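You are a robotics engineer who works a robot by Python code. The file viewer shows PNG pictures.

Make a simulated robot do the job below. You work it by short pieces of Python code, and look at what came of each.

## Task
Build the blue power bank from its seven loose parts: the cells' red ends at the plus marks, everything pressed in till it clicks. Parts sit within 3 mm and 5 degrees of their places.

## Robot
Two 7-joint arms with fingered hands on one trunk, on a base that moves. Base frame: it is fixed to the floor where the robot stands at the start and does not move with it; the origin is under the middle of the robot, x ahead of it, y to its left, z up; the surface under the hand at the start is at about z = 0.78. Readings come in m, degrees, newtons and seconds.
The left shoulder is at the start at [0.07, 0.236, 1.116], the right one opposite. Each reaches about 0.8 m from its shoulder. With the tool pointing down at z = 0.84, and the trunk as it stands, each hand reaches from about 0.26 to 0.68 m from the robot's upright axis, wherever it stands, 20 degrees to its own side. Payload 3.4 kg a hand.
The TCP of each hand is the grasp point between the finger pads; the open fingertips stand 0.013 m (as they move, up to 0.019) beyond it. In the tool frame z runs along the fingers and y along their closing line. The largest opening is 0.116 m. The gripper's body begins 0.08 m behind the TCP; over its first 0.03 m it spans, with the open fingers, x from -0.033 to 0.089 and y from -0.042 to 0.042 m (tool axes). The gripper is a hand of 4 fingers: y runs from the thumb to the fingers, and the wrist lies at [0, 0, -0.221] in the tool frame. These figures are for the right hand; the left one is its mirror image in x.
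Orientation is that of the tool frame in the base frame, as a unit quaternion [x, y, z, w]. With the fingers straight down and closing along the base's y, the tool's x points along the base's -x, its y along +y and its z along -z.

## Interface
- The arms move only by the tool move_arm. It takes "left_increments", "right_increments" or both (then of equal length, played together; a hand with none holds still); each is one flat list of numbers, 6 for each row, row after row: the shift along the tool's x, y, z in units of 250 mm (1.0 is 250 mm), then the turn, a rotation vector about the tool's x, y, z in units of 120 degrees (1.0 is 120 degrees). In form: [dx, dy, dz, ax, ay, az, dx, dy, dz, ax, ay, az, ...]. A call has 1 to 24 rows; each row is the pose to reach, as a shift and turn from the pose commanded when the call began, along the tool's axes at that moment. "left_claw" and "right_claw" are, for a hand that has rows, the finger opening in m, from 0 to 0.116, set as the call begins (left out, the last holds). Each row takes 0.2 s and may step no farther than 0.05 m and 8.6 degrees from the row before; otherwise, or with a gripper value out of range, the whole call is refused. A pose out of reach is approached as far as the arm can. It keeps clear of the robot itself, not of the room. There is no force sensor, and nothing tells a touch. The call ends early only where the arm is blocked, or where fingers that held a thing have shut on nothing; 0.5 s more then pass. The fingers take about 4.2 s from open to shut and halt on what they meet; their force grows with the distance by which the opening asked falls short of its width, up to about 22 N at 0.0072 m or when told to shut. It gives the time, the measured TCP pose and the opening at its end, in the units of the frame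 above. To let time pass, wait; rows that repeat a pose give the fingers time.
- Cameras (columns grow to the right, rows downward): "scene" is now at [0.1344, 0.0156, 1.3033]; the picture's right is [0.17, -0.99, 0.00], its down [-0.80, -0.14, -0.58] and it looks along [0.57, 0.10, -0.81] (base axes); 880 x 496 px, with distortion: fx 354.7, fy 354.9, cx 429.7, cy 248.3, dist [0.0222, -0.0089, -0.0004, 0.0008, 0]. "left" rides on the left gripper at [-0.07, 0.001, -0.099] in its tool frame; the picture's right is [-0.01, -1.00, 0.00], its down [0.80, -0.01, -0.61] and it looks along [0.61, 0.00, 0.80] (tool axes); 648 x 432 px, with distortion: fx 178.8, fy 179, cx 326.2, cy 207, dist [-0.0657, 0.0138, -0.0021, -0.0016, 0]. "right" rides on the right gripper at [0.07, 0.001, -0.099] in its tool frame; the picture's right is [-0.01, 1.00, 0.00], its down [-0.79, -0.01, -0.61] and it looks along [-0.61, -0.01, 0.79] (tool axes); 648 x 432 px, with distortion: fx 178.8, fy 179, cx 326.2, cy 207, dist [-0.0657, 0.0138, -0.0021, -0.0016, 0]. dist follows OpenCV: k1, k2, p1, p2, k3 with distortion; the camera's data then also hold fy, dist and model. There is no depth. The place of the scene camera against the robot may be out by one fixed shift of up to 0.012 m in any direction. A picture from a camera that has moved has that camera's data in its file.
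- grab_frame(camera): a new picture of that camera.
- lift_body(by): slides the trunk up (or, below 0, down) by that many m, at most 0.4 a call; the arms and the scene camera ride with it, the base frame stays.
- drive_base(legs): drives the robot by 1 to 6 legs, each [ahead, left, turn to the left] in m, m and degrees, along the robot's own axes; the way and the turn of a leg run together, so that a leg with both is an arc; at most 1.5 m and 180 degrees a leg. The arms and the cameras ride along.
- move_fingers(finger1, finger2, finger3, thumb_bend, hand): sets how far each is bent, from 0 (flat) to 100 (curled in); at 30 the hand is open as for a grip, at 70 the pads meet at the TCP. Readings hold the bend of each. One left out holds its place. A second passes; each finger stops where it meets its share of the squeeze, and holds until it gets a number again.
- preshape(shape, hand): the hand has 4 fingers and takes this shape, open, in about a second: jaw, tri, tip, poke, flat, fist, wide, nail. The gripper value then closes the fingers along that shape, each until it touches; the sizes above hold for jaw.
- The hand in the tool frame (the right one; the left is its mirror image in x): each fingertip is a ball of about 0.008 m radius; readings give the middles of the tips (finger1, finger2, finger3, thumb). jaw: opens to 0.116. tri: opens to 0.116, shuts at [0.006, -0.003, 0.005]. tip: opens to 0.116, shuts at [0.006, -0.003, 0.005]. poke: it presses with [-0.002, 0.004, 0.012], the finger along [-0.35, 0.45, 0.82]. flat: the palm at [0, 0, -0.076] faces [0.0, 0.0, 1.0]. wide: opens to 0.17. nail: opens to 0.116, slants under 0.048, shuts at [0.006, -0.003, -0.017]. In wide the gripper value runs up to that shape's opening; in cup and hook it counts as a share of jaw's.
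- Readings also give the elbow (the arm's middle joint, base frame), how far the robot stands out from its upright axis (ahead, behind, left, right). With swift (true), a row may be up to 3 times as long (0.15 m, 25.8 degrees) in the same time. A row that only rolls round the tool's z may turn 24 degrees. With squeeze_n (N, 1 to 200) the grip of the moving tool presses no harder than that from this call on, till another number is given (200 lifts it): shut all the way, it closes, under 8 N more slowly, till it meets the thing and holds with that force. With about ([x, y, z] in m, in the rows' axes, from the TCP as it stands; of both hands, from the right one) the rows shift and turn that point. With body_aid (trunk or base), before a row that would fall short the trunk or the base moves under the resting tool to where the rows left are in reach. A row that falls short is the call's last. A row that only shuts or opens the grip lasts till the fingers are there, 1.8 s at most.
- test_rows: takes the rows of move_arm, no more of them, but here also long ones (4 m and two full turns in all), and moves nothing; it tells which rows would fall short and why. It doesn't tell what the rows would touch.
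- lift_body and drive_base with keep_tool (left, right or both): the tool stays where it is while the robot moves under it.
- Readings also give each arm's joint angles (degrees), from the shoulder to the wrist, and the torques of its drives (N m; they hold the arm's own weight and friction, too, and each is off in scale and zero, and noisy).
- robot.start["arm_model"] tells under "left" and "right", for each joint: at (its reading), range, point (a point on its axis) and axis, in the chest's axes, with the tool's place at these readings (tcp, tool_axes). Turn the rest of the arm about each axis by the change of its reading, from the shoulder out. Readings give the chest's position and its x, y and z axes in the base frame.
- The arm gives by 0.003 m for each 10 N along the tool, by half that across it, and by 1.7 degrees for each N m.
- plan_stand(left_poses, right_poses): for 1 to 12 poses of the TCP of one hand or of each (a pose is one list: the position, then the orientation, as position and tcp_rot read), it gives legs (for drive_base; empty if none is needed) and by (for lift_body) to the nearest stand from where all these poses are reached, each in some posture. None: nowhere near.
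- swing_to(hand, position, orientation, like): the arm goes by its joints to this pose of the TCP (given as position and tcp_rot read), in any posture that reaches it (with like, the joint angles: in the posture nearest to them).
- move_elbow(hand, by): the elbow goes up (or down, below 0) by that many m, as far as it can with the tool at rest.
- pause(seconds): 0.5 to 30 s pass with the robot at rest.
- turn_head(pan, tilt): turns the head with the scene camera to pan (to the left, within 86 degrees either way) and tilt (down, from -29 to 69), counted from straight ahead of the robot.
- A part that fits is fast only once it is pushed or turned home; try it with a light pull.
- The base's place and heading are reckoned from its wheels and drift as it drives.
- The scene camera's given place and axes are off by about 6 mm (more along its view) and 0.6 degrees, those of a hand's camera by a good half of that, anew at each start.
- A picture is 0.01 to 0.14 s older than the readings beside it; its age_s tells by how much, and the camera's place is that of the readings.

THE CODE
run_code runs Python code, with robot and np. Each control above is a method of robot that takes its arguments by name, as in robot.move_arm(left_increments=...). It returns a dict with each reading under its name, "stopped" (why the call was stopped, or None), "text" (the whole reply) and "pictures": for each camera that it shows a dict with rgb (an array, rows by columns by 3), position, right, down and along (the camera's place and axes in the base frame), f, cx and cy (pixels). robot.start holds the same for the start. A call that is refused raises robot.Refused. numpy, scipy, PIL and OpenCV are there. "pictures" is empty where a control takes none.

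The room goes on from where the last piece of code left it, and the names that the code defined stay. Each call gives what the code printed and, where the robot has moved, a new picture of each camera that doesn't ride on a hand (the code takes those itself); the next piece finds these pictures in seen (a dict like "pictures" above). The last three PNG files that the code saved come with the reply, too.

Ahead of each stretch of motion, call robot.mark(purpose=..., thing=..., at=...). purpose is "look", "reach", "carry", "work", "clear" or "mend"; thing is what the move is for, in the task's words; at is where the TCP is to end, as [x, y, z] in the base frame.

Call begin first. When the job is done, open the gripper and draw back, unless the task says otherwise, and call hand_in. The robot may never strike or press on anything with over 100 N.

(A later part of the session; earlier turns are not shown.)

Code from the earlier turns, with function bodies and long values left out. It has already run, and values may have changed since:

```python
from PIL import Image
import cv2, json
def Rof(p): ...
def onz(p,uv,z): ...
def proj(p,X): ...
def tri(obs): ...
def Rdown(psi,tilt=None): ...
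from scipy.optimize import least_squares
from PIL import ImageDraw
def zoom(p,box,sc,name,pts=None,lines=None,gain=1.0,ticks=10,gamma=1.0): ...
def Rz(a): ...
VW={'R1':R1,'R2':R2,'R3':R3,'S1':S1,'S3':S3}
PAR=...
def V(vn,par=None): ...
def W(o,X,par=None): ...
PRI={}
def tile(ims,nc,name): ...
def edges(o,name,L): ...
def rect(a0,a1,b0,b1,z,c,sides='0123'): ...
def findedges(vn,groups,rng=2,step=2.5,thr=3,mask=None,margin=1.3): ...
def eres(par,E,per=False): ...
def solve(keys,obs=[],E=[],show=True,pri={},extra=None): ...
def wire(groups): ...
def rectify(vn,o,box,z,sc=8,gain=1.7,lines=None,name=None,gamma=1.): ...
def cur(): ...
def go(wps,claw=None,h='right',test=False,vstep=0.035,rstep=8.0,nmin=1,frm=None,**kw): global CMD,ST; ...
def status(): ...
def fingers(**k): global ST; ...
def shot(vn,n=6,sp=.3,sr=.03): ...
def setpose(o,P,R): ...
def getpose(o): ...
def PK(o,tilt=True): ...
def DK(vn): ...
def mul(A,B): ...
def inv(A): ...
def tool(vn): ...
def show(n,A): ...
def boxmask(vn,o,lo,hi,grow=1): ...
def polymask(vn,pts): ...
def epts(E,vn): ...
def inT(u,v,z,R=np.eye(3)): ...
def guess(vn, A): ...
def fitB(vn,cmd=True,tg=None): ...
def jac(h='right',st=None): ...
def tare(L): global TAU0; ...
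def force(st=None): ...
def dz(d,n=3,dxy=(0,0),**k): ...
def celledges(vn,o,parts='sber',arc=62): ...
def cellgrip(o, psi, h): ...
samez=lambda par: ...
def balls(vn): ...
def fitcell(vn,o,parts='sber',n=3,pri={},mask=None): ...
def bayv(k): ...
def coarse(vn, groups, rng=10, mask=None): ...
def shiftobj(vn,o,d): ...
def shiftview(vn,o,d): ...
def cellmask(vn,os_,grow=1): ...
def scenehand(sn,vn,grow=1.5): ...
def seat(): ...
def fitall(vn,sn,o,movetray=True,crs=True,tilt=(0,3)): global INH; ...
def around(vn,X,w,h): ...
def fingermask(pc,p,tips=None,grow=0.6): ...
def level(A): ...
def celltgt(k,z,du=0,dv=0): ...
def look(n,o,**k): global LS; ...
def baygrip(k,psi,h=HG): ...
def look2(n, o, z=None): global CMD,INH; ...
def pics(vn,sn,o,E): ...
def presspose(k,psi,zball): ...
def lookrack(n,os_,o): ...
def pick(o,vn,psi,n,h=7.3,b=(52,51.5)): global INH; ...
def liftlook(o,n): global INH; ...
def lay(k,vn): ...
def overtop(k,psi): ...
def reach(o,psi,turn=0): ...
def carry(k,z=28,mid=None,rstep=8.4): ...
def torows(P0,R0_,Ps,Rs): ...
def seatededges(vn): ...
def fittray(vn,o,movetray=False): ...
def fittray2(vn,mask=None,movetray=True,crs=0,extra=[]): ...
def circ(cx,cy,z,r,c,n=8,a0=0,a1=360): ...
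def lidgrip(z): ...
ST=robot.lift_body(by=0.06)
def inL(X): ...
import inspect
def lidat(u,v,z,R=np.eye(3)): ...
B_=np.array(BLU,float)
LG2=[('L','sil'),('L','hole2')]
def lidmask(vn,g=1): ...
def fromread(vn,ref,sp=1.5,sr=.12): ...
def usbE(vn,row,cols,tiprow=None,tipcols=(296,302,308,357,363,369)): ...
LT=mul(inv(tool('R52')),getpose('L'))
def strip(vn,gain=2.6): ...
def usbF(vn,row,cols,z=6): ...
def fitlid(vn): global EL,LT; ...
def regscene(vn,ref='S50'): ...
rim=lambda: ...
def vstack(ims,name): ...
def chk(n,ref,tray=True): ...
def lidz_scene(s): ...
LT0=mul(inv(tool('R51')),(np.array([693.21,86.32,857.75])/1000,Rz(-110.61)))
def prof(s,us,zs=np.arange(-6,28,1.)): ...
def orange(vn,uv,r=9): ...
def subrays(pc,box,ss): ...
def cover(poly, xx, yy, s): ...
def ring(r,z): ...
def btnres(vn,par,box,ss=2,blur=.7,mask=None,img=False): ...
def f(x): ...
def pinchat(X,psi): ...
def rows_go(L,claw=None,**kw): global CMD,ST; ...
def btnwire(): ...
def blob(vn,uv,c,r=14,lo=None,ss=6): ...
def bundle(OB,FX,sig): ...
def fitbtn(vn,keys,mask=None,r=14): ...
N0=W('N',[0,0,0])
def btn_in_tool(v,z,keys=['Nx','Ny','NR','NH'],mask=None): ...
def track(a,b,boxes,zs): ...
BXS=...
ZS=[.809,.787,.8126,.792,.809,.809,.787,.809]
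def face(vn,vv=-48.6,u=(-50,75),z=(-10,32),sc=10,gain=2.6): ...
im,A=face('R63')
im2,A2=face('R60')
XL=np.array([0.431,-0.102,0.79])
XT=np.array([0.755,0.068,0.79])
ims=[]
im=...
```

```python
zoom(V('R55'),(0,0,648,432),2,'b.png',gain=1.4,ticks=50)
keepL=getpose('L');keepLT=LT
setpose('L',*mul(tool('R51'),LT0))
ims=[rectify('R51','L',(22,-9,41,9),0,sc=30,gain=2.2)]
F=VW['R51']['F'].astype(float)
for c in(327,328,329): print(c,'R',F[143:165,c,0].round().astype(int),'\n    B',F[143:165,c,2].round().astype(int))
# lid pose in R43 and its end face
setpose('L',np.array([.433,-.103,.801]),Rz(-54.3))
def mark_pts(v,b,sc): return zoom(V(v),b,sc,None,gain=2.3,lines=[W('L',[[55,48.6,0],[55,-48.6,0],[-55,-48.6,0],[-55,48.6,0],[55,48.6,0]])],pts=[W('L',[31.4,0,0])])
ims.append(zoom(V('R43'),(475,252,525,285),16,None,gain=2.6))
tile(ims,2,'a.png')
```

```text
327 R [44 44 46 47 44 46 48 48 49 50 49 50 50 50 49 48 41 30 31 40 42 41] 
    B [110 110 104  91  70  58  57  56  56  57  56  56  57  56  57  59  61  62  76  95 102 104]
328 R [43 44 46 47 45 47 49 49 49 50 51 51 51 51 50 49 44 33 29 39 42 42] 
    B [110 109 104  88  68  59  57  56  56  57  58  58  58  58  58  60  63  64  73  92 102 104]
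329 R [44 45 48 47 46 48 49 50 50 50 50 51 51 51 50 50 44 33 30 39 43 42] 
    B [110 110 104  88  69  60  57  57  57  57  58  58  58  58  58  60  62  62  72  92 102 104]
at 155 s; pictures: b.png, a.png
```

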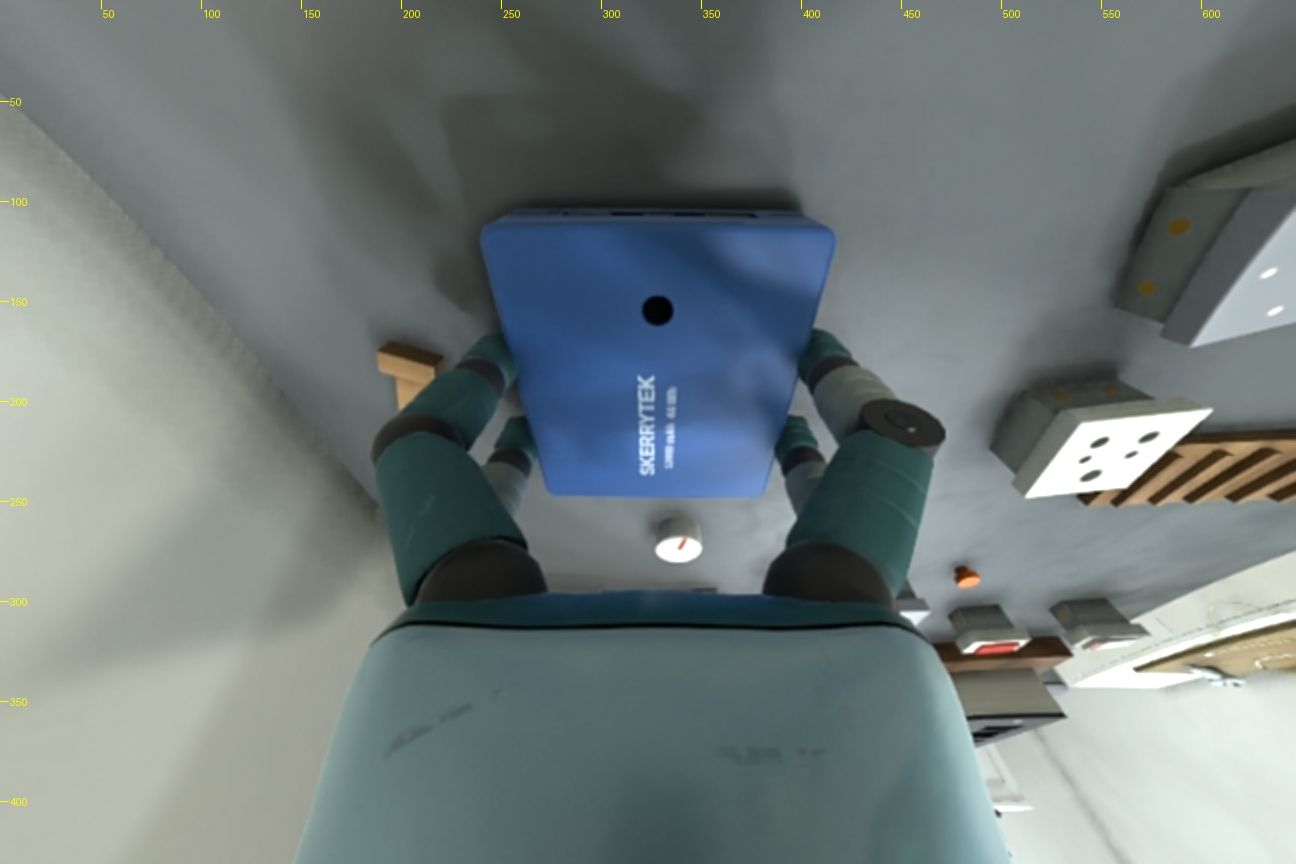

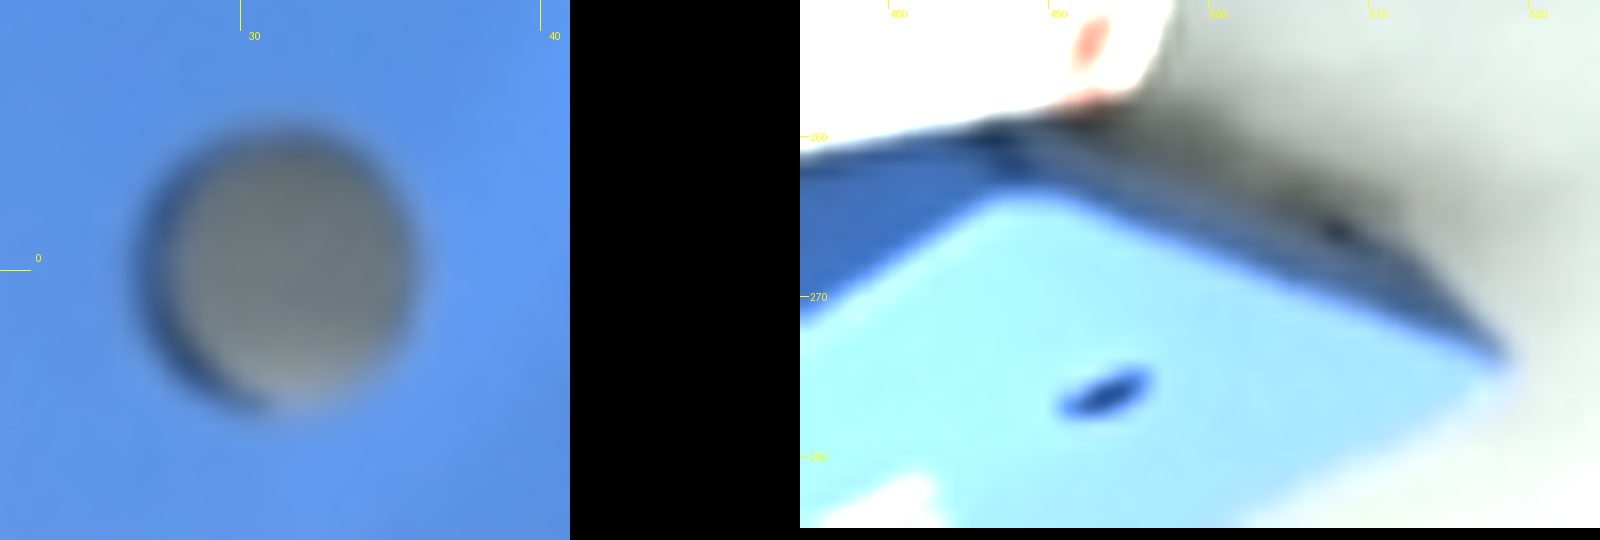

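```python
LT=keepLT
BL=[(184,167,222,190),(324,255,355,286),(535,210,585,244),(583,105,597,121),(567,137,580,150),(626,130,644,162),(474,280,493,297)];ZL=[.79,.79,.809,.79,.79,.809,.787]
for v in['R53','R55','R56','R57']:
    track('R54',v,BL,ZL);fitlid(v)
robot.mark(purpose='reach',thing='orange button of the power bank',at=CMD[0].tolist())
fingers(finger2=71,finger3=71)
shot('R64');fromread('R64','R63');track('R63','R64',BXS,ZS)
s=VW['R64']['st'];print(s['time_s'],s['right_width'],s['right_bend'],s['right_fingertips']);force(s)
vstack([zoom(V('R63'),(285,195,370,235),15,None,gain=1.8,ticks=0),zoom(V('R64'),(285,195,370,235),15,None,gain=1.8)],'a.png')
```

```text
4 rms 0.4 R54->R53 [ 0.79  0.16 -8.05] [-0.07 -0.02  0.  ]
rms 0.41 Lx=751.64(0.06), Ly=66.36(0.05), Lz=814.36(0.10), La=-110.44(0.08), Lr0=-0.31(0.16), Lr1=-0.06(0.11)
lid in tool [ 5.29  1.04 -2.21] [  0.49   0.23 179.32]
lid in tray [15.31 -0.52 32.42] [-0.05 -0.06 -0.31]
5 rms 0.72 R54->R55 [-0.11  0.02  2.07] [-0.26 -0.14  0.13]
rms 0.52 Lx=752.39(0.06), Ly=67.17(0.05), Lz=805.67(0.10), La=-110.31(0.07), Lr0=-0.24(0.15), Lr1=-0.07(0.10)
lid in tool [ 5.19  0.81 -3.65] [  0.55   0.37 179.26]
lid in tray [14.29 -0.1  23.73] [ 0.08 -0.07 -0.24]
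5 rms 0.57 R54->R56 [-0.18  0.09  2.55] [-0.27 -0.18  0.14]
rms 0.45 Lx=752.31(0.06), Ly=67.30(0.05), Lz=805.57(0.10), La=-110.29(0.07), Lr0=-0.20(0.16), Lr1=-0.05(0.11)
lid in tool [ 5.16  0.87 -4.04] [  0.54   0.39 179.29]
lid in tray [14.19 -0.21 23.63] [ 0.11 -0.05 -0.2 ]
4 rms 0.47 R54->R57 [ 0.46 -0.27 -3.03] [-0.47 -0.04  0.16]
rms 0.32 Lx=752.07(0.06), Ly=66.69(0.05), Lz=809.27(0.10), La=-109.89(0.07), Lr0=0.20(0.16), Lr1=-0.48(0.11)
lid in tool [ 5.17  1.24 -2.14] [  0.34   0.67 179.66]
lid in tray [14.85 -0.22 27.33] [ 0.5  -0.48  0.2 ]
t 156.1 None fingers 0.025 [62.0, 65.0, 67.0, 62.0] [[0.019, 0.0205, 0.0051], [-0.0197, 0.0153, 0.0049], [-0.0186, -0.0125, 0.0062], [0.0191, -0.0196, 0.0056]]
8 rms 0.43 R63->R64 [-0.01 -0.25 -0.39] [0.01 0.02 0.  ]
156.1 0.025 [62.0, 65.0, 67.0, 62.0] [[0.019, 0.0205, 0.0051], [-0.0197, 0.0153, 0.0049], [-0.0186, -0.0125, 0.0062], [0.0191, -0.0196, 0.0056]]
force on hand [-0.4 -1.2  0.9] fz only 0.0 dtau [ 0.26 -0.55 -0.22  0.05  0.08  0.08 -0.01]
at 156 s; pictures: scene, a.png
```

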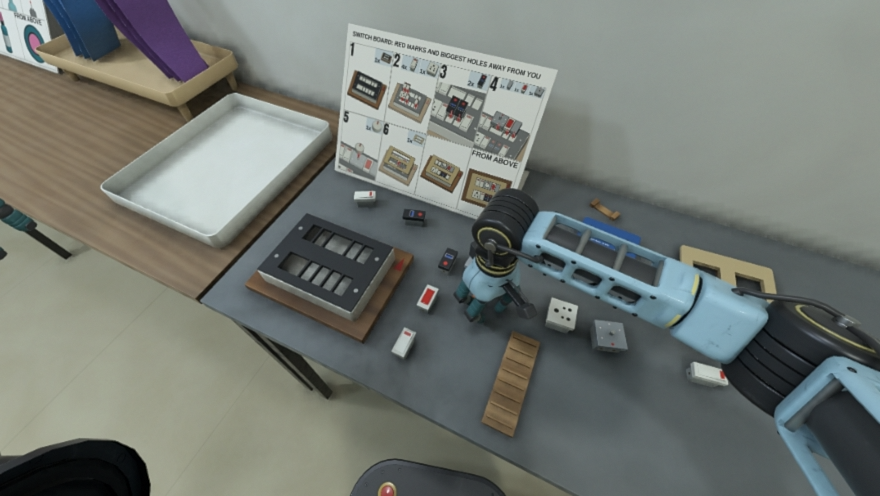

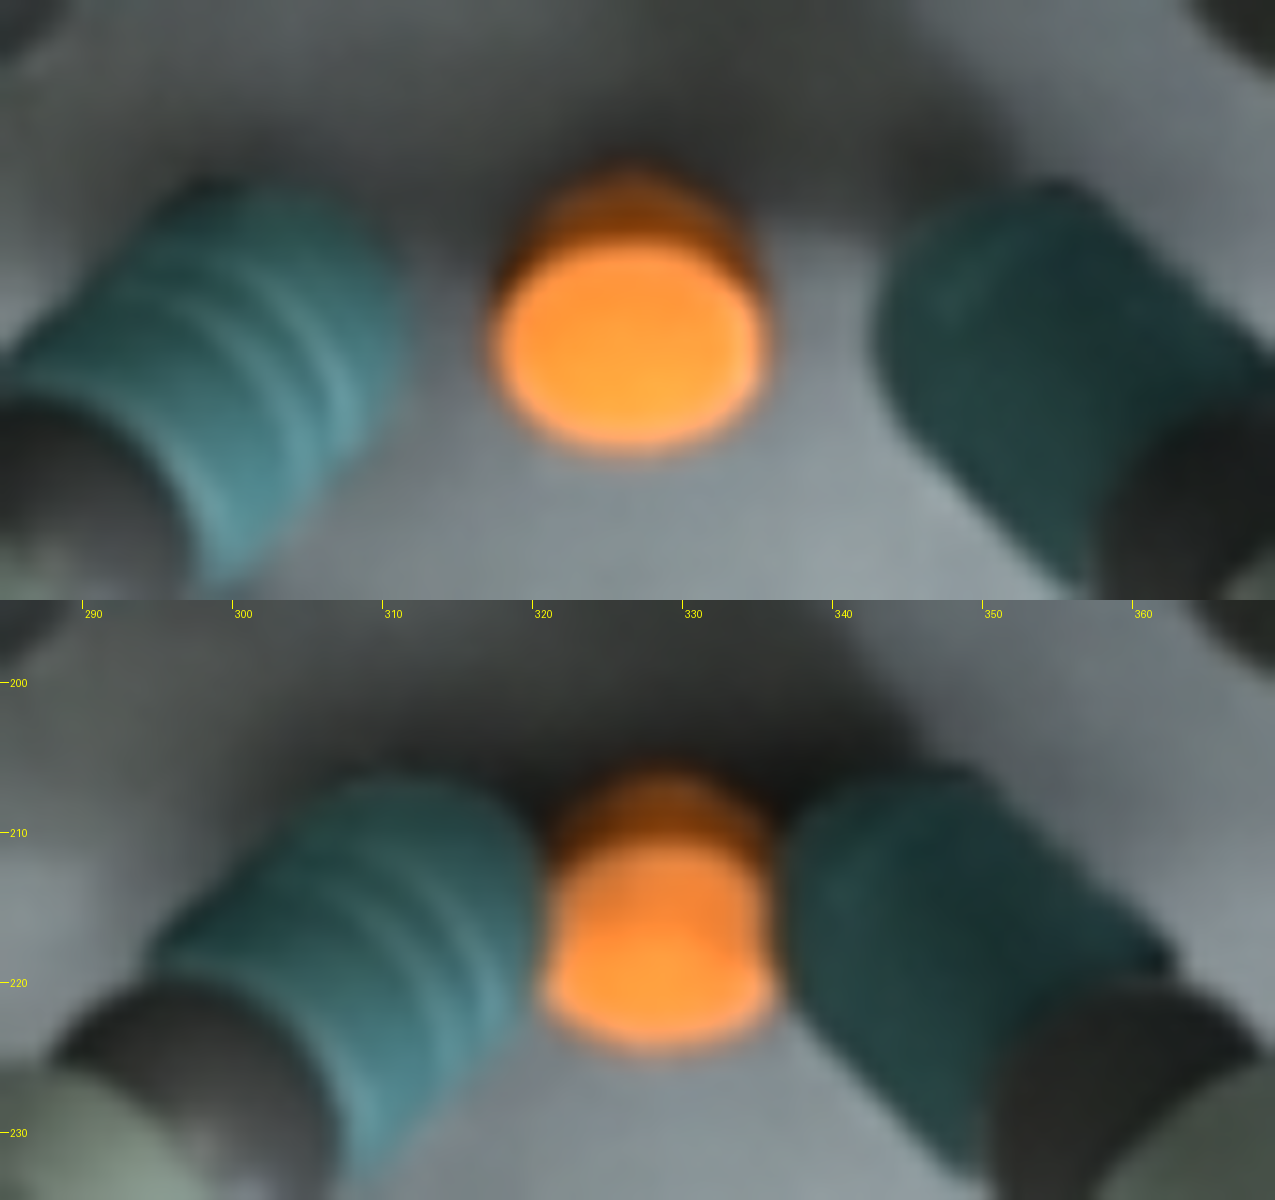

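```python
A0=tool('R64');HOLE=W('T',[46,0,23.5])
PSI=135
HH=pinchat(HOLE+[0,0,0.027],PSI)
m1=pinchat(N0+[0.004,-0.012,0.052],48)
m2=pinchat((N0+HOLE)/2*[1,1,0]+[0,0,0.858],90)
m3=pinchat(HOLE+[-0.008,0.014,0.04],128)
wps=[(A0[0]+[0,0,0.025],A0[1]),m1,m2,m3,HH]
t=go(wps+[pinchat(HOLE,PSI)],frm=A0,test=True)
if 'every row is in reach' in t['text']:
    robot.mark(purpose='carry',thing='orange button of the power bank',at=pinchat(HOLE+[0,0,.008],PSI)[0].tolist())
    go(wps,frm=A0,vstep=0.03)
    shot('R65');shot('S65');PRI.update(guess('R65',CMD));regscene('S65')
    setpose('L',*inT(14.6,-0.2,23.5,Rz(.5)))
    vstack([zoom(V('R65'),(190,80,470,270),4,None,gain=1.6,lines=wire(LG2)),zoom(V('R65'),(290,195,365,230),15,None,gain=1.8)],'a.png')
    zoom(V('S65'),(560,190,680,290),10,'b.png',gain=1.5)
    print(ST['right_fingertips'])
```

```text
15 rows: every row is in reach
right fingertips at the last pose, as now bent (base frame): [[0.759, 0.0, 0.807], [0.735, 0.03, 0.806], [0.754, 0.049, 0.806], [0.787, 0.028, 0.807]]
t 159.4 P [756.2  23.  838.6] yaw 135.34 err mm [ 1.3 -1.   1.4] deg [-0.16  0.08 -0.34] w 0.0249 bend [62.0, 65.0, 67.0, 62.0] 
  q [72.2, 32.7, -77.2, 49.8, -103.4, 82.6, -29.3] tau [14.21, 1.06, 4.66, 1.74, -0.12, -0.05, 0.24]
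S65 3 [array([0.39, 0.45]), array([0.32, 0.75]), array([0.28, 0.84])]
[[0.019, 0.0205, 0.0051], [-0.019, 0.0134, 0.0062], [-0.0193, -0.0123, 0.0054], [0.0191, -0.0196, 0.0056]]
at 159 s; pictures: scene, a.png, b.png
```

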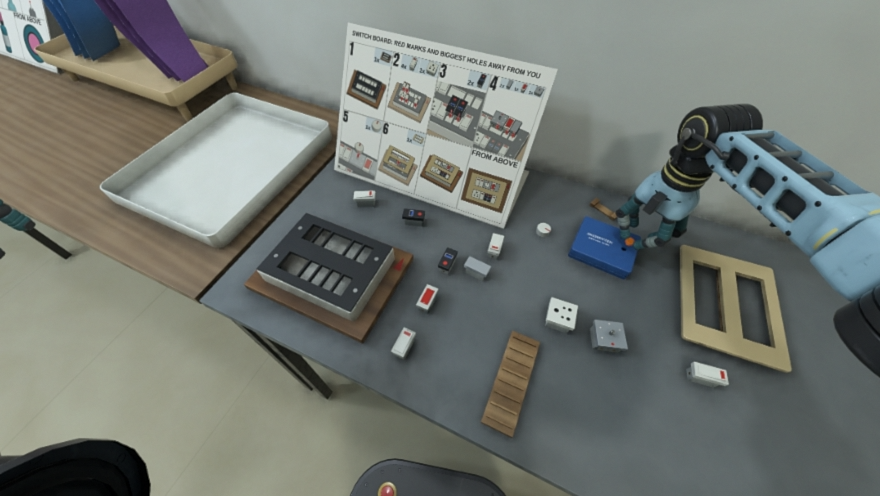

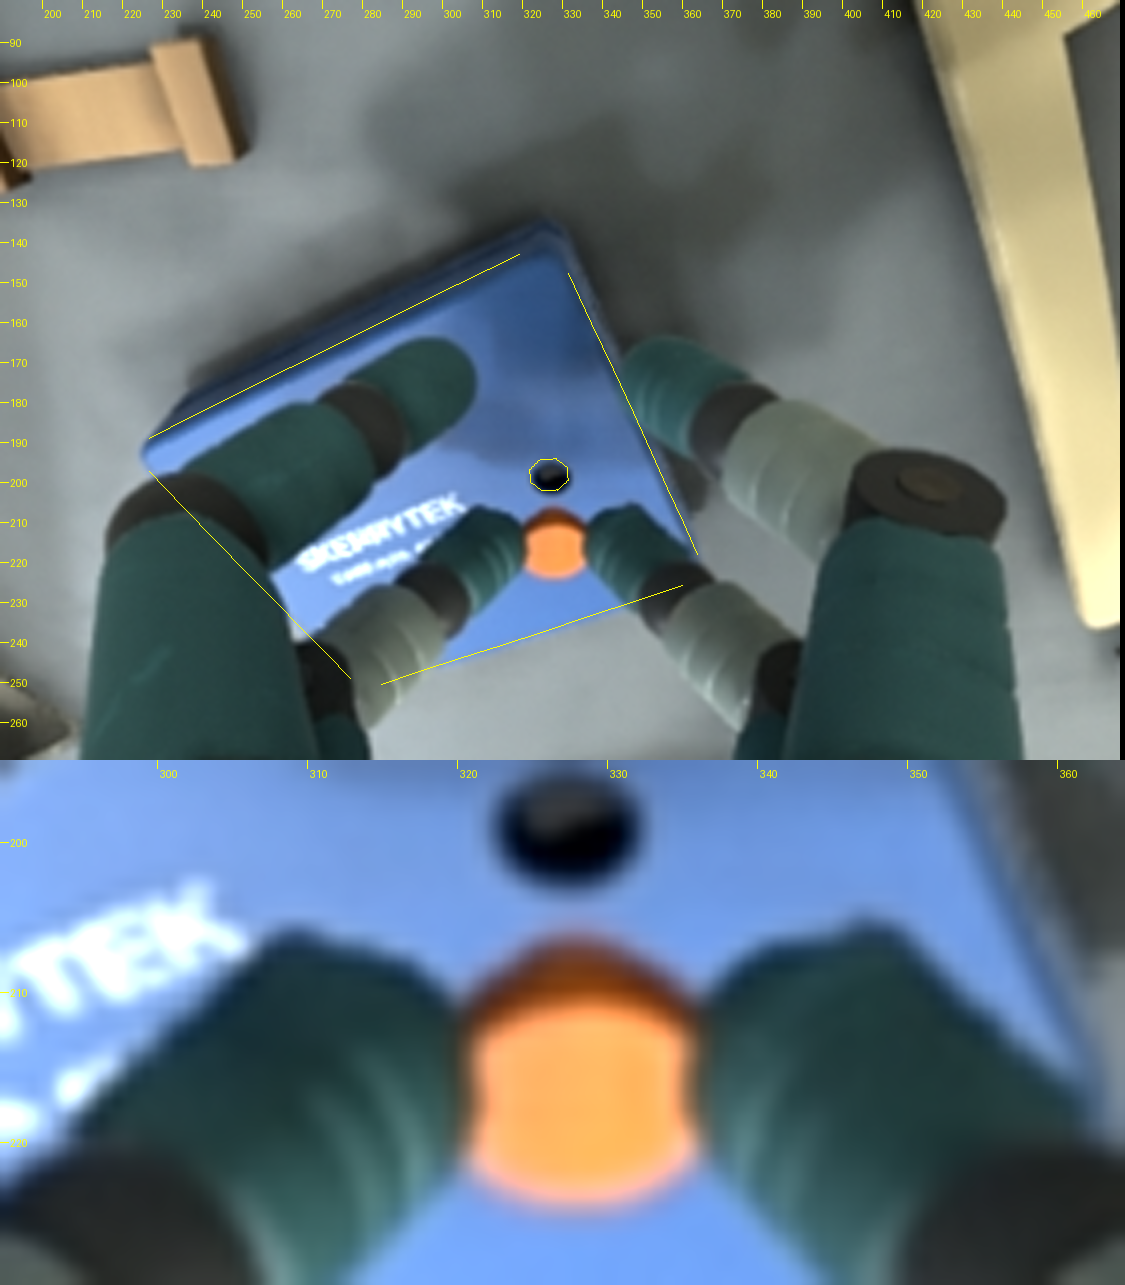

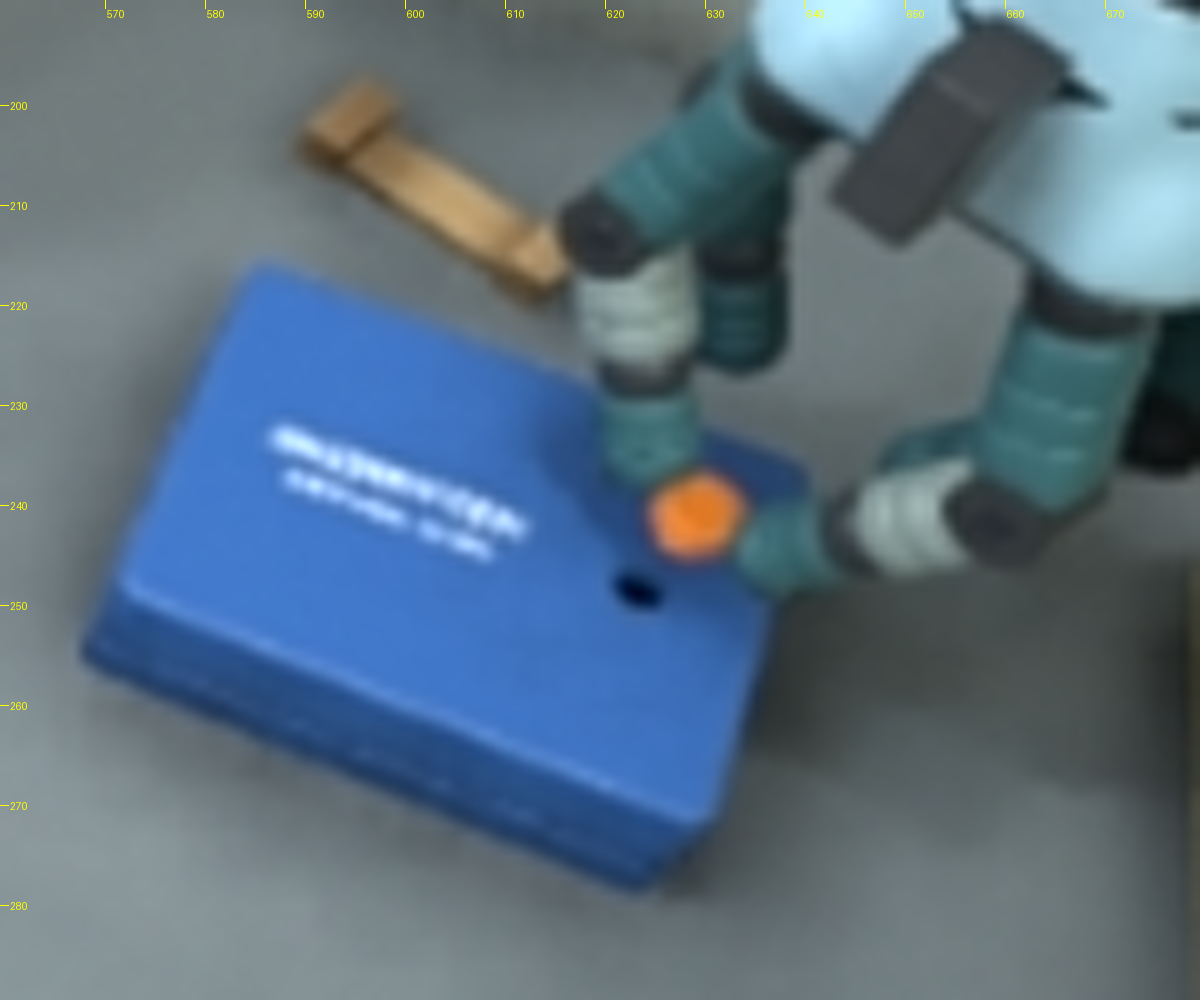

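```python
# shape from the free-standing views
setpose('N',*mul(tool('R63'),(np.array([-.0188,-0.0003,.0034]),np.diag([1.,-1,-1]))));PAR.update(Nr0=0.,Nr1=0.,NR=7.15,NH=4.5,NL=7.,NS=4.1)
def fitbtn2(views,keys,masks={},show_=True):
    bx={}
    for v in views:
        u=proj(V(v),W('N',[0,0,-3]))[0];r=15 if v[0]=='R' else 9;bx[v]=(int(u[0]-r),int(u[1]-r),int(u[0]+r+1),int(u[1]+r+1))
    def f(x):
        par=dict(PAR);par.update(zip(keys,x));return np.concatenate([btnres(v,par,bx[v],ss=3,mask=masks.get(v),blur=.7) for v in views])
    s=least_squares(f,[PAR[k] for k in keys],max_nfev=30);PAR.update(zip(keys,map(float,s.x)))
    sd=np.sqrt(np.diag(np.linalg.pinv(s.jac.T@s.jac))*(s.fun**2).mean())*2
    if show_: print(', '.join('%s=%.2f(%.2f)'%t for t in zip(keys,s.x,sd)))
src=inspect.getsource(btnres).replace("Y=F[...,0]-F[...,2]*.9","Y=F@np.array(CH.get(vn,(1,0,-.9)))");CH={};exec(src)
fitbtn2(['R63','R60','R59'],['Nx','Ny','NR','NH','NL'])
# lid pose from the hand camera
edges('L','sil65',[('(-Ll+7,-Lw+.5,-.8)','(Ll-7,-Lw+.5,-.8)',(0,-1,0),B_),('(-Ll+.5,-Lw+7,-.8)','(-Ll+.5,Lw-4,-.8)',(-1,0,0),B_),('(-Ll+7,Lw-.3,-1)','(Ll-7,Lw-.3,-1)',(0,1,0),(0,0,1.)),('(Ll-.1,-Lw+8,-1.6)','(Ll-.1,Lw-8,-1.6)',(1,0,0),B_)])
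edges('L','hole3',circ('Lu','0','0','Lr',(0,0,-1.)))
LG3=[('L','sil65'),('L','hole3')]
def tealmask(vn):
    F=VW[vn]['F'].astype(float);m=((F[...,1]-F[...,0]>.25*F[...,1])&(F[...,2]<1.3*F[...,1])).astype(np.uint8)
    m=cv2.morphologyEx(m,cv2.MORPH_OPEN,np.ones((3,3),np.uint8));return cv2.dilate(m,np.ones((5,5),np.uint8))
hm=polymask('R65',[(210,270),(215,205),(235,194),(262,178),(300,160),(312,175),(300,195),(260,218),(270,235),(285,224),(308,204),(322,212),(320,226),(295,250),(285,270)])|polymask('R65',[(334,212),(347,203),(370,220),(392,240),(394,212),(342,178),(352,160),(440,195),(450,270),(370,270),(372,256),(335,225)])
for it in range(4):
    E=findedges('R65',LG3,2.5,mask=hm);solve(['Lx','Ly','Lz','La','Lr'],[],E,show=it==3)
hR=blob('R65',(327.3,200),(0,0,-1),r=8)[0];hS=blob('S65',(623.3,248.6),(0,0,-1),r=5)[0]
H0=W('L',[PAR['Lu'],0,0]);print(hR,proj(V('R65'),H0),hS,proj(V('S65'),H0),tri([(V('R65'),hR),(V('S65'),hS)]),H0)
def pinscene(s,X,uv):
    x0=np.array([PAR[k] for k in DK(s)[:3]])
    def f(x): PAR.update(zip(DK(s)[:3],x));return np.r_[(proj(V(s),X)[0]-uv)/.01,(x-x0)]
    f(least_squares(f,x0).x)
pinscene('S65',H0,hS)
def nullch(vn,a,b):
    F=VW[vn]['F'].astype(float);c=np.cross(F[a[1],a[0]],F[b[1],b[0]]);return c/c[0]
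CH['S65']=nullch('S65',(628,252),(637,244));CH['R65']=nullch('R65',(328,229),(312,216));print(CH)
def gapmask(vn): return polymask(vn,[(290,209),(319,208),(322,213),(322,220),(318,226),(290,240)])|polymask(vn,[(365,209),(338,208),(335,213),(335,220),(339,226),(365,240)])
setpose('N',*mul(tool('R65'),(np.array([-.0188,0.001,.0037]),np.diag([1.,-1,-1]))))
ms={'R65':gapmask('R65'),'S65':polymask('S65',[(618,228),(630,228),(629,236),(624,239),(618,239)])|polymask('S65',[(634,241),(645,236),(645,252),(633,248)])}
fitbtn2(['R65','S65'],['Nx','Ny','Nz'],ms);show('button in tool',mul(inv(tool('R65')),getpose('N')))
NT0=mul(inv(tool('R65')),getpose('N'))
fitbtn2(['R65','S65'],['Nx','Ny','Nz','Nr0','Nr1'],ms);show('button in tool',mul(inv(tool('R65')),getpose('N')))
NT=mul(inv(tool('R65')),getpose('N'))
intool=lambda v,X:(mul(inv(tool(v)),(X,np.eye(3)))[0]*1000).round(2)
print('hole in tool',intool('R65',H0),'stem end',intool('R65',W('N',[0,0,-PAR['NH']-PAR['NL']])))
tile([zoom(V('R65'),(305,188,350,233),14,None,gain=1.6,lines=btnwire()+wire([('L','hole3')])),zoom(V('S65'),(613,228,643,258),21,None,gain=1.6,lines=btnwire()+wire([('L','hole3')]))],2,'a.png')
zoom(V('R65'),(215,125,385,260),7,'b.png',gain=1.6,lines=wire(LG3),pts=epts(E,'R65'))
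```

```text
Nx=600.17(0.02), Ny=302.35(0.02), NR=7.17(0.02), NH=5.15(0.11), NL=7.22(0.39)
rms 0.74 Lx=749.75(0.18), Ly=68.08(0.14), Lz=803.49(0.30), La=-109.88(0.21), Lr=4.42(0.11)
[327.415  199.1448] [[327.6967 199.2782]] [623.4449 248.5482] [[621.8526 249.7797]] (array([0.7405, 0.037 , 0.8063]), [array([ 0.4, -0.1]), array([-0.2, -0.1])]) [0.7391 0.0386 0.8035]
{'S65': array([ 1.    , -0.6524,  0.0651]), 'R65': array([ 1.    , -0.2242, -0.3058])}
Nx=738.98(0.10), Ny=38.34(0.09), Nz=830.54(0.14)
button in tool [-21.39   1.08   6.6 ] [  0.  -0. 180.]
Nx=738.94(0.09), Ny=38.10(0.08), Nz=830.56(0.11), Nr0=3.12(0.92), Nr1=1.88(0.51)
button in tool [-21.25   1.27   6.58] [  -0.05   -1.88 -176.88]
hole in tool [-21.48   0.85  33.65] stem end [-21.65   0.6   18.92]
at 159 s; pictures: a.png, b.png
```

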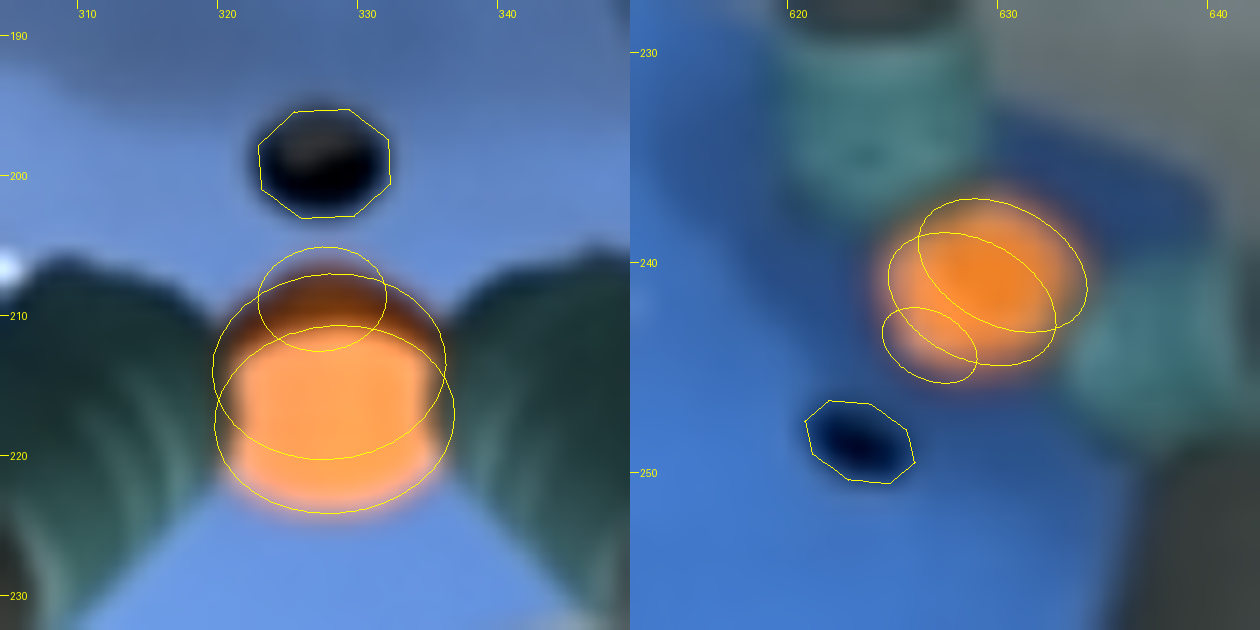

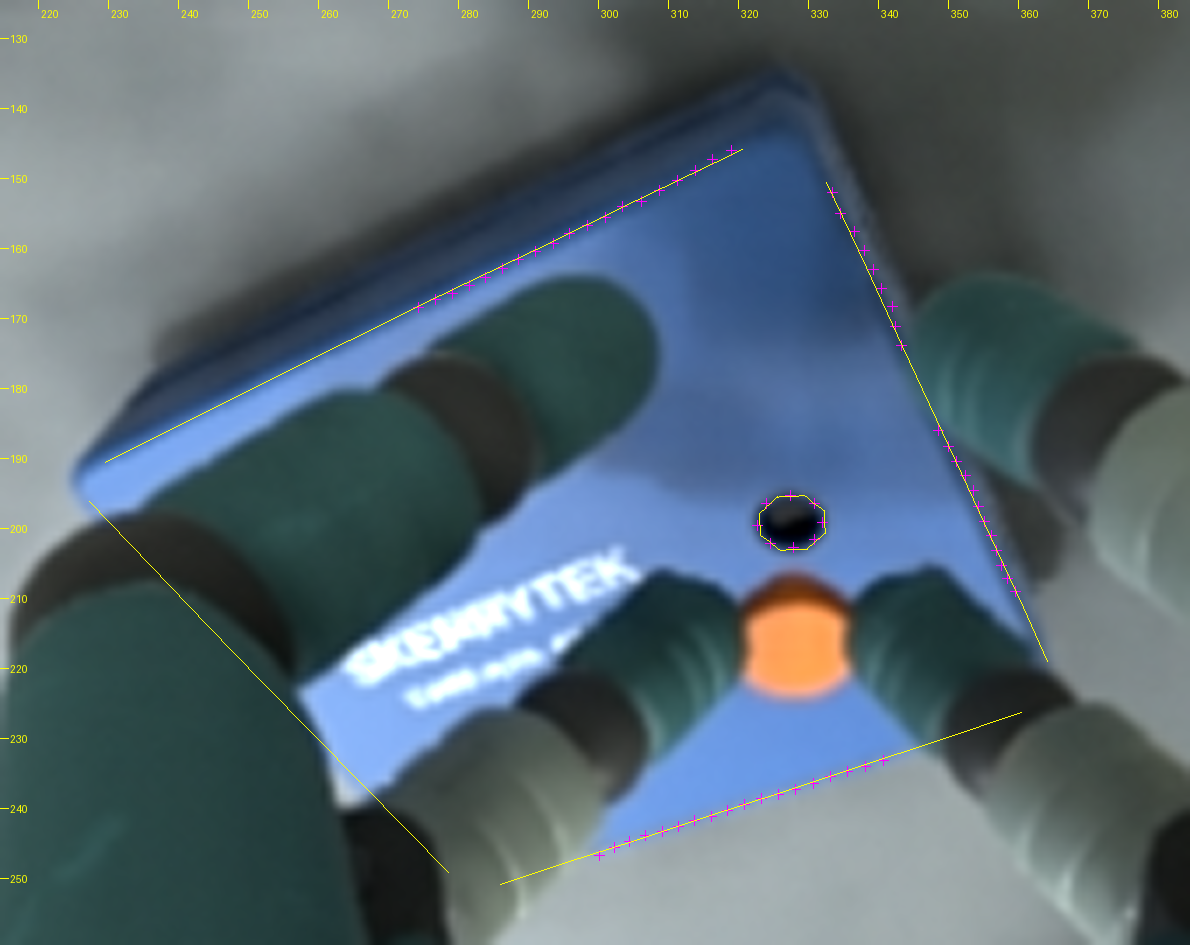

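```python
PAR.update(NL=6.7);H0=onz(V('R65'),(hR+[327.7,199.28])/2,0.8062)
pinscene('S65',H0,hS)
setpose('N',*mul(tool('R65'),(np.array([-.0188,0.001,.0037]),np.diag([1.,-1,-1]))))
fitbtn2(['R65','S65'],['Nx','Ny','Nz'],ms);NT=mul(inv(tool('R65')),getpose('N'));show('button in tool',NT);print('hole in tool',intool('R65',H0))
d=H0-W('L',[PAR['Lu'],0,0]);PAR['Lx']+=d[0]*1e3;PAR['Ly']+=d[1]*1e3;PAR['Lz']+=d[2]*1e3
def btnat(h): R=Rdown(PSI);return H0+[0,0,h/1000]-R@NT[0],R
tare(['R65'])
go([btnat(14.5)],frm=tool('R65'),nmin=3);force()
shot('R66');shot('S66');fromread('R66','R65')
Image.fromarray(VW['R66']['rgb']).resize((1296,864),Image.LANCZOS).save('b.png')
def regscene2(vn,ref):
    g=lambda v:cv2.cvtColor(VW[v]['F'].astype(np.float32),cv2.COLOR_RGB2GRAY);sh=[]
    for x0,y0,x1,y1 in[(582,227,608,247),(564,240,590,268),(612,264,634,283),(576,211,596,228)]:
        M=np.float32([[1,0,x0],[0,1,y0]]);cc,M=cv2.findTransformECC(g(ref)[y0:y1,x0:x1],g(vn),M,cv2.MOTION_TRANSLATION,(3,50,1e-5),None,1);sh.append(M[:,2]-[x0,y0])
    print('scene shift',np.round(sh,2).tolist());PAR.update({a:PAR[b] for a,b in zip(DK(vn),DK(ref))});pinscene(vn,H0,proj(V(ref),H0)[0]+np.median(sh,0))
regscene2('S66','S65')
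tile([zoom(V('R66'),(305,188,350,233),14,None,gain=1.6),zoom(V('S66'),(613,228,643,258),21,None,gain=1.6)],2,'a.png')
```

```text
Nx=740.57(0.09), Ny=36.84(0.08), Nz=832.94(0.12)
button in tool [-19.2    1.01   4.2 ] [  0.  -0. 180.]
hole in tool [-19.51   0.71  30.94]
t 160.4 P [756.9  25.9 828.8] yaw 135.15 err mm [2.  1.5 3.9] deg [-0.15  0.15 -0.15] w 0.0249 bend [62.0, 65.0, 67.0, 62.0] 
  q [71.3, 31.7, -77.5, 48.4, -103.7, 81.3, -29.5] tau [14.24, 0.78, 4.7, 1.76, -0.11, -0.07, 0.23]
force on hand [-1.5 -0.3  0.9] fz only -0.1 dtau [ 0.03 -0.28  0.04  0.02  0.01 -0.02 -0.01]
scene shift [[-0.03, -0.03], [-0.03, -0.02], [-0.19, -0.08], [0.03, -0.0]]
at 160 s; pictures: scene, b.png, a.png
```

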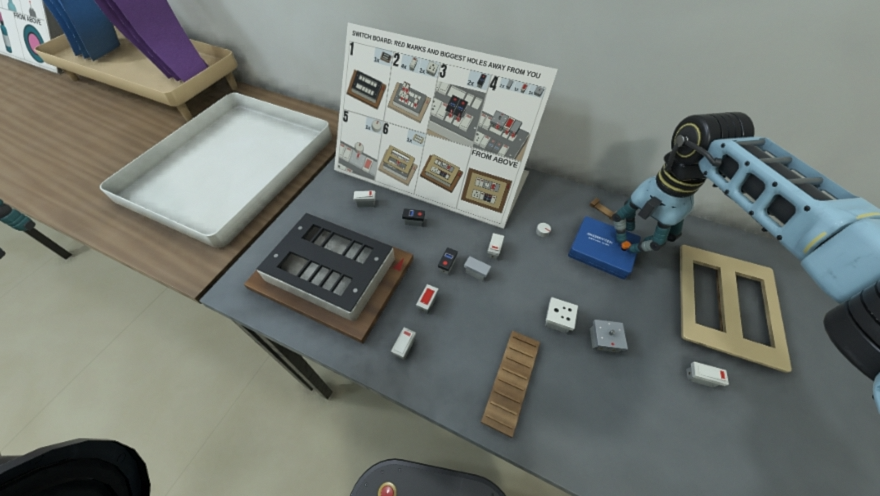

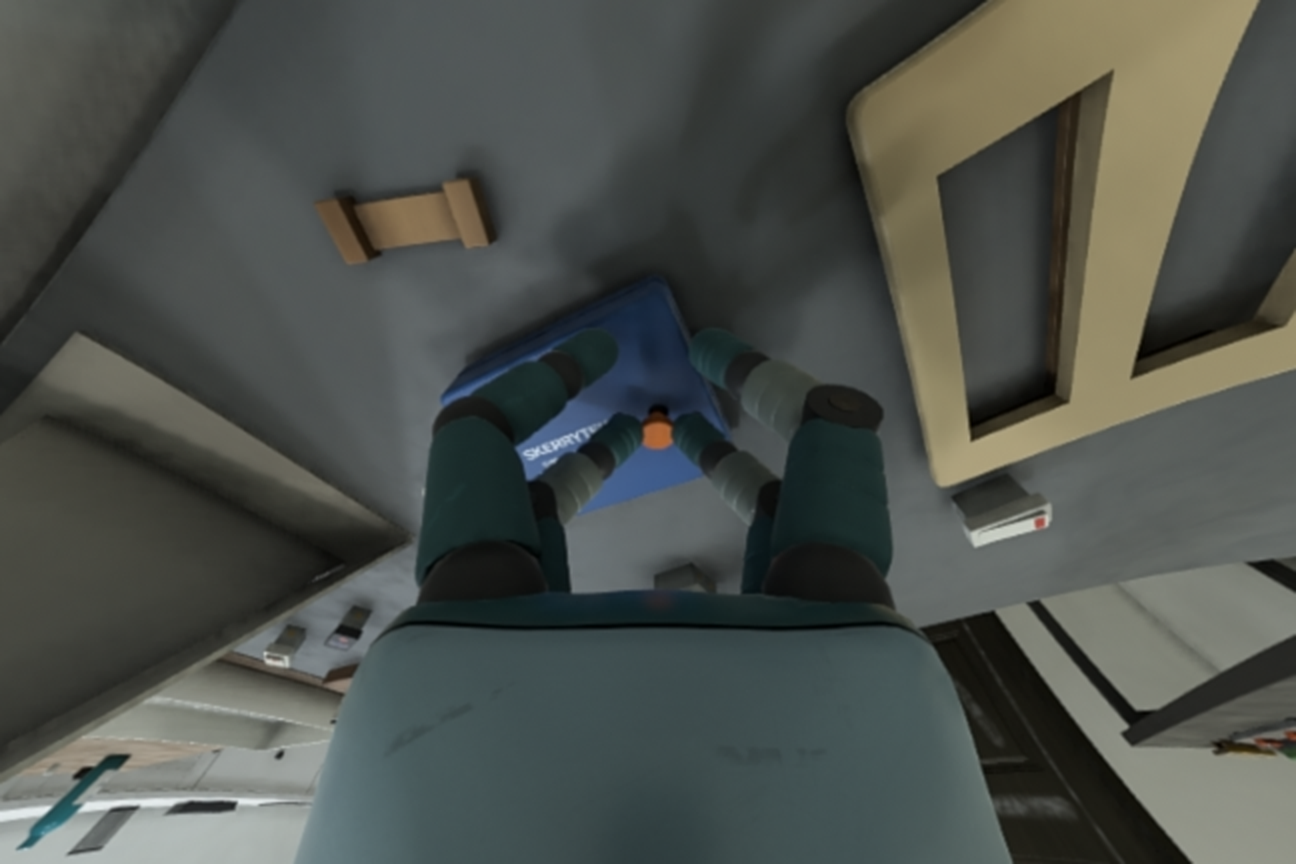

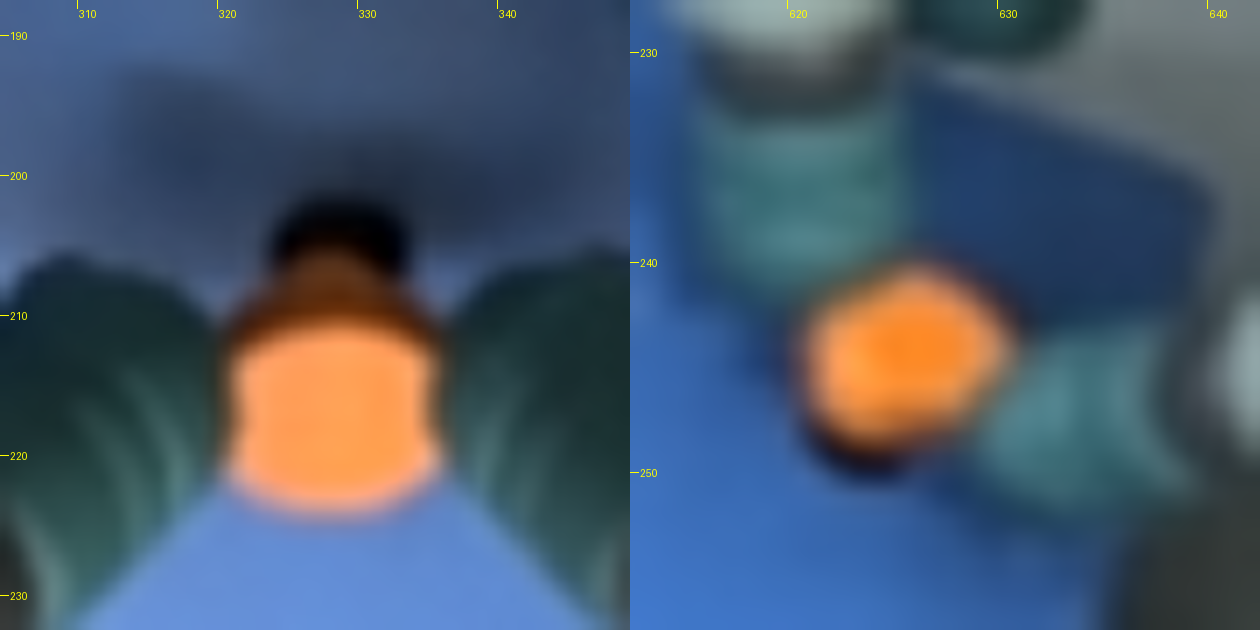

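```python
BH=[(155,92,190,135),(218,86,250,128),(418,38,445,70),(460,78,484,100),(545,26,566,48),(460,212,498,247),(512,254,528,268),(555,176,580,196),(30,160,52,180),(263,219,290,229)];ZH=[.79,.79,.795,.795,.795,.795,.812,.795,.782,.806]
track('R66','R65',BH,ZH) if False else None
def trackback(new,old):
    # features are picked in the new view; the old view's pose is kept
    keep={k:PAR[k] for k in DK(old)};To=tool(old);track(new,old,BH,ZH);rel=mul(inv(tool(old)),tool(new));PAR.update(keep);guess(new,mul(To,rel))
trackback('R66','R65')
print('hole in tool (tracked)',intool('R66',H0))
edges('L','hole3',circ('Lu','0','0','Lr',(0,0,-1.),n=16))
m66=polymask('R66',[(300,206.6),(360,206.6),(360,240),(300,240)])
def holefit(vn,m):
    keep=getpose('L')
    for it in range(3):
        E=findedges(vn,[('L','hole3')],1.8,mask=m,thr=2);solve(['Lx','Ly'],[],E,show=it==2)
    X=W('L',[PAR['Lu'],0,0]);setpose('L',*keep);print(vn,'hole by its rim',intool(vn,X),len(E));return X
PAR['Lr']=4.35
holefit('R65',None);holefit('R65',polymask('R65',[(300,200.6),(360,200.6),(360,240),(300,240)]));H66=holefit('R66',m66)
CH['S66']=CH['S65'];CH['R66']=CH['R65']
setpose('N',*mul(tool('R66'),NT))
ms={'R66':gapmask('R66'),'S66':polymask('S66',[(615,232),(627,232),(626,239),(621,242),(615,242)])|polymask('S66',[(631,245),(642,240),(642,256),(630,251)])}
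fitbtn2(['R66','S66'],['Nx','Ny','Nz'],ms);show('button in tool',mul(inv(tool('R66')),getpose('N')))
tile([zoom(V('R66'),(313,195,343,225),21,None,gain=2.4,lines=btnwire()+[(W('L',ring(4.4,0)+[PAR['Lu'],0,0]),'cyan')]),zoom(V('S66'),(613,228,643,258),21,None,gain=1.6,lines=btnwire()+[(W('L',ring(4.4,0)+[PAR['Lu'],0,0]),'cyan')])],2,'a.png')
F=VW['R66']['F'].astype(float)
for r in range(200,210): print(r,'R',F[r,321:337,0].round().astype(int),'B',F[r,321:337,2].round().astype(int))
```

```text
9 rms 2.13 R66->R65 [  1.25   1.19 -11.82] [-0.08 -0.18 -0.  ]
hole in tool (tracked) [-18.36   1.92  19.06]
rms 0.27 Lx=751.47(0.08), Ly=66.84(0.08)
R65 hole by its rim [-19.39   0.52  30.94] 16
rms 0.25 Lx=751.46(0.11), Ly=66.85(0.10)
R65 hole by its rim [-19.39   0.51  30.94] 10
rms 0.38 Lx=751.50(0.10), Ly=66.87(0.11)
R66 hole by its rim [-18.23   1.69  19.06] 9
Nx=740.83(0.07), Ny=38.41(0.06), Nz=821.42(0.09)
button in tool [-18.93   0.94   3.84] [ -0.  -0. 180.]
200 R [28 28 29 28 28 28 27 26 25 23 22 23 22 22 24 24] B [57 56 56 54 53 50 48 46 44 42 42 42 42 44 46 46]
201 R [29 29 29 29 28 26 22 21 21 20 20 20 20 22 23 24] B [58 57 56 54 50 45 40 37 37 35 37 37 39 42 44 45]
202 R [31 31 31 30 26 17 12 10 10 10 11 14 18 22 23 23] B [58 59 57 53 44 32 24 20 20 20 23 28 34 40 43 44]
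203 R [32 33 33 27 16  7  4  4  3  2  1  4 12 21 25 25] B [60 59 57 47 31 16 10  8  7  7  8 14 26 38 44 45]
204 R [34 36 34 20  6  4  6  6  5  4  1  0  4 18 26 27] B [60 61 56 37 14  6  3  2  1  3  3  5 16 34 46 48]
205 R [36 37 32 16  4 10 18 20 18 11  4  0  3 19 31 31] B [63 62 53 29  5  2  3  2  2  0  0  1 13 38 54 57]
206 R [38 40 35 21 17 31 42 46 44 32 17  4  6 24 37 37] B [67 66 54 28  9 10 13 14 13  7  1  0 14 45 66 70]
207 R [42 44 42 34 36 49 55 57 57 53 40 22 20 33 44 45] B [72 68 56 33 19 18 17 16 16 17 12  8 21 52 76 82]
208 R [49 49 48 44 46 53 57 57 57 57 52 42 40 46 50 50] B [78 67 51 32 18 15 14 12 12 14 15 16 30 55 76 86]
209 R [50 44 44 46 49 55 58 59 59 59 56 49 44 44 50 52] B [70 48 32 19 12 10  8  7  6  8 10 11 20 38 63 78]
at 160 s; pictures: a.png
```

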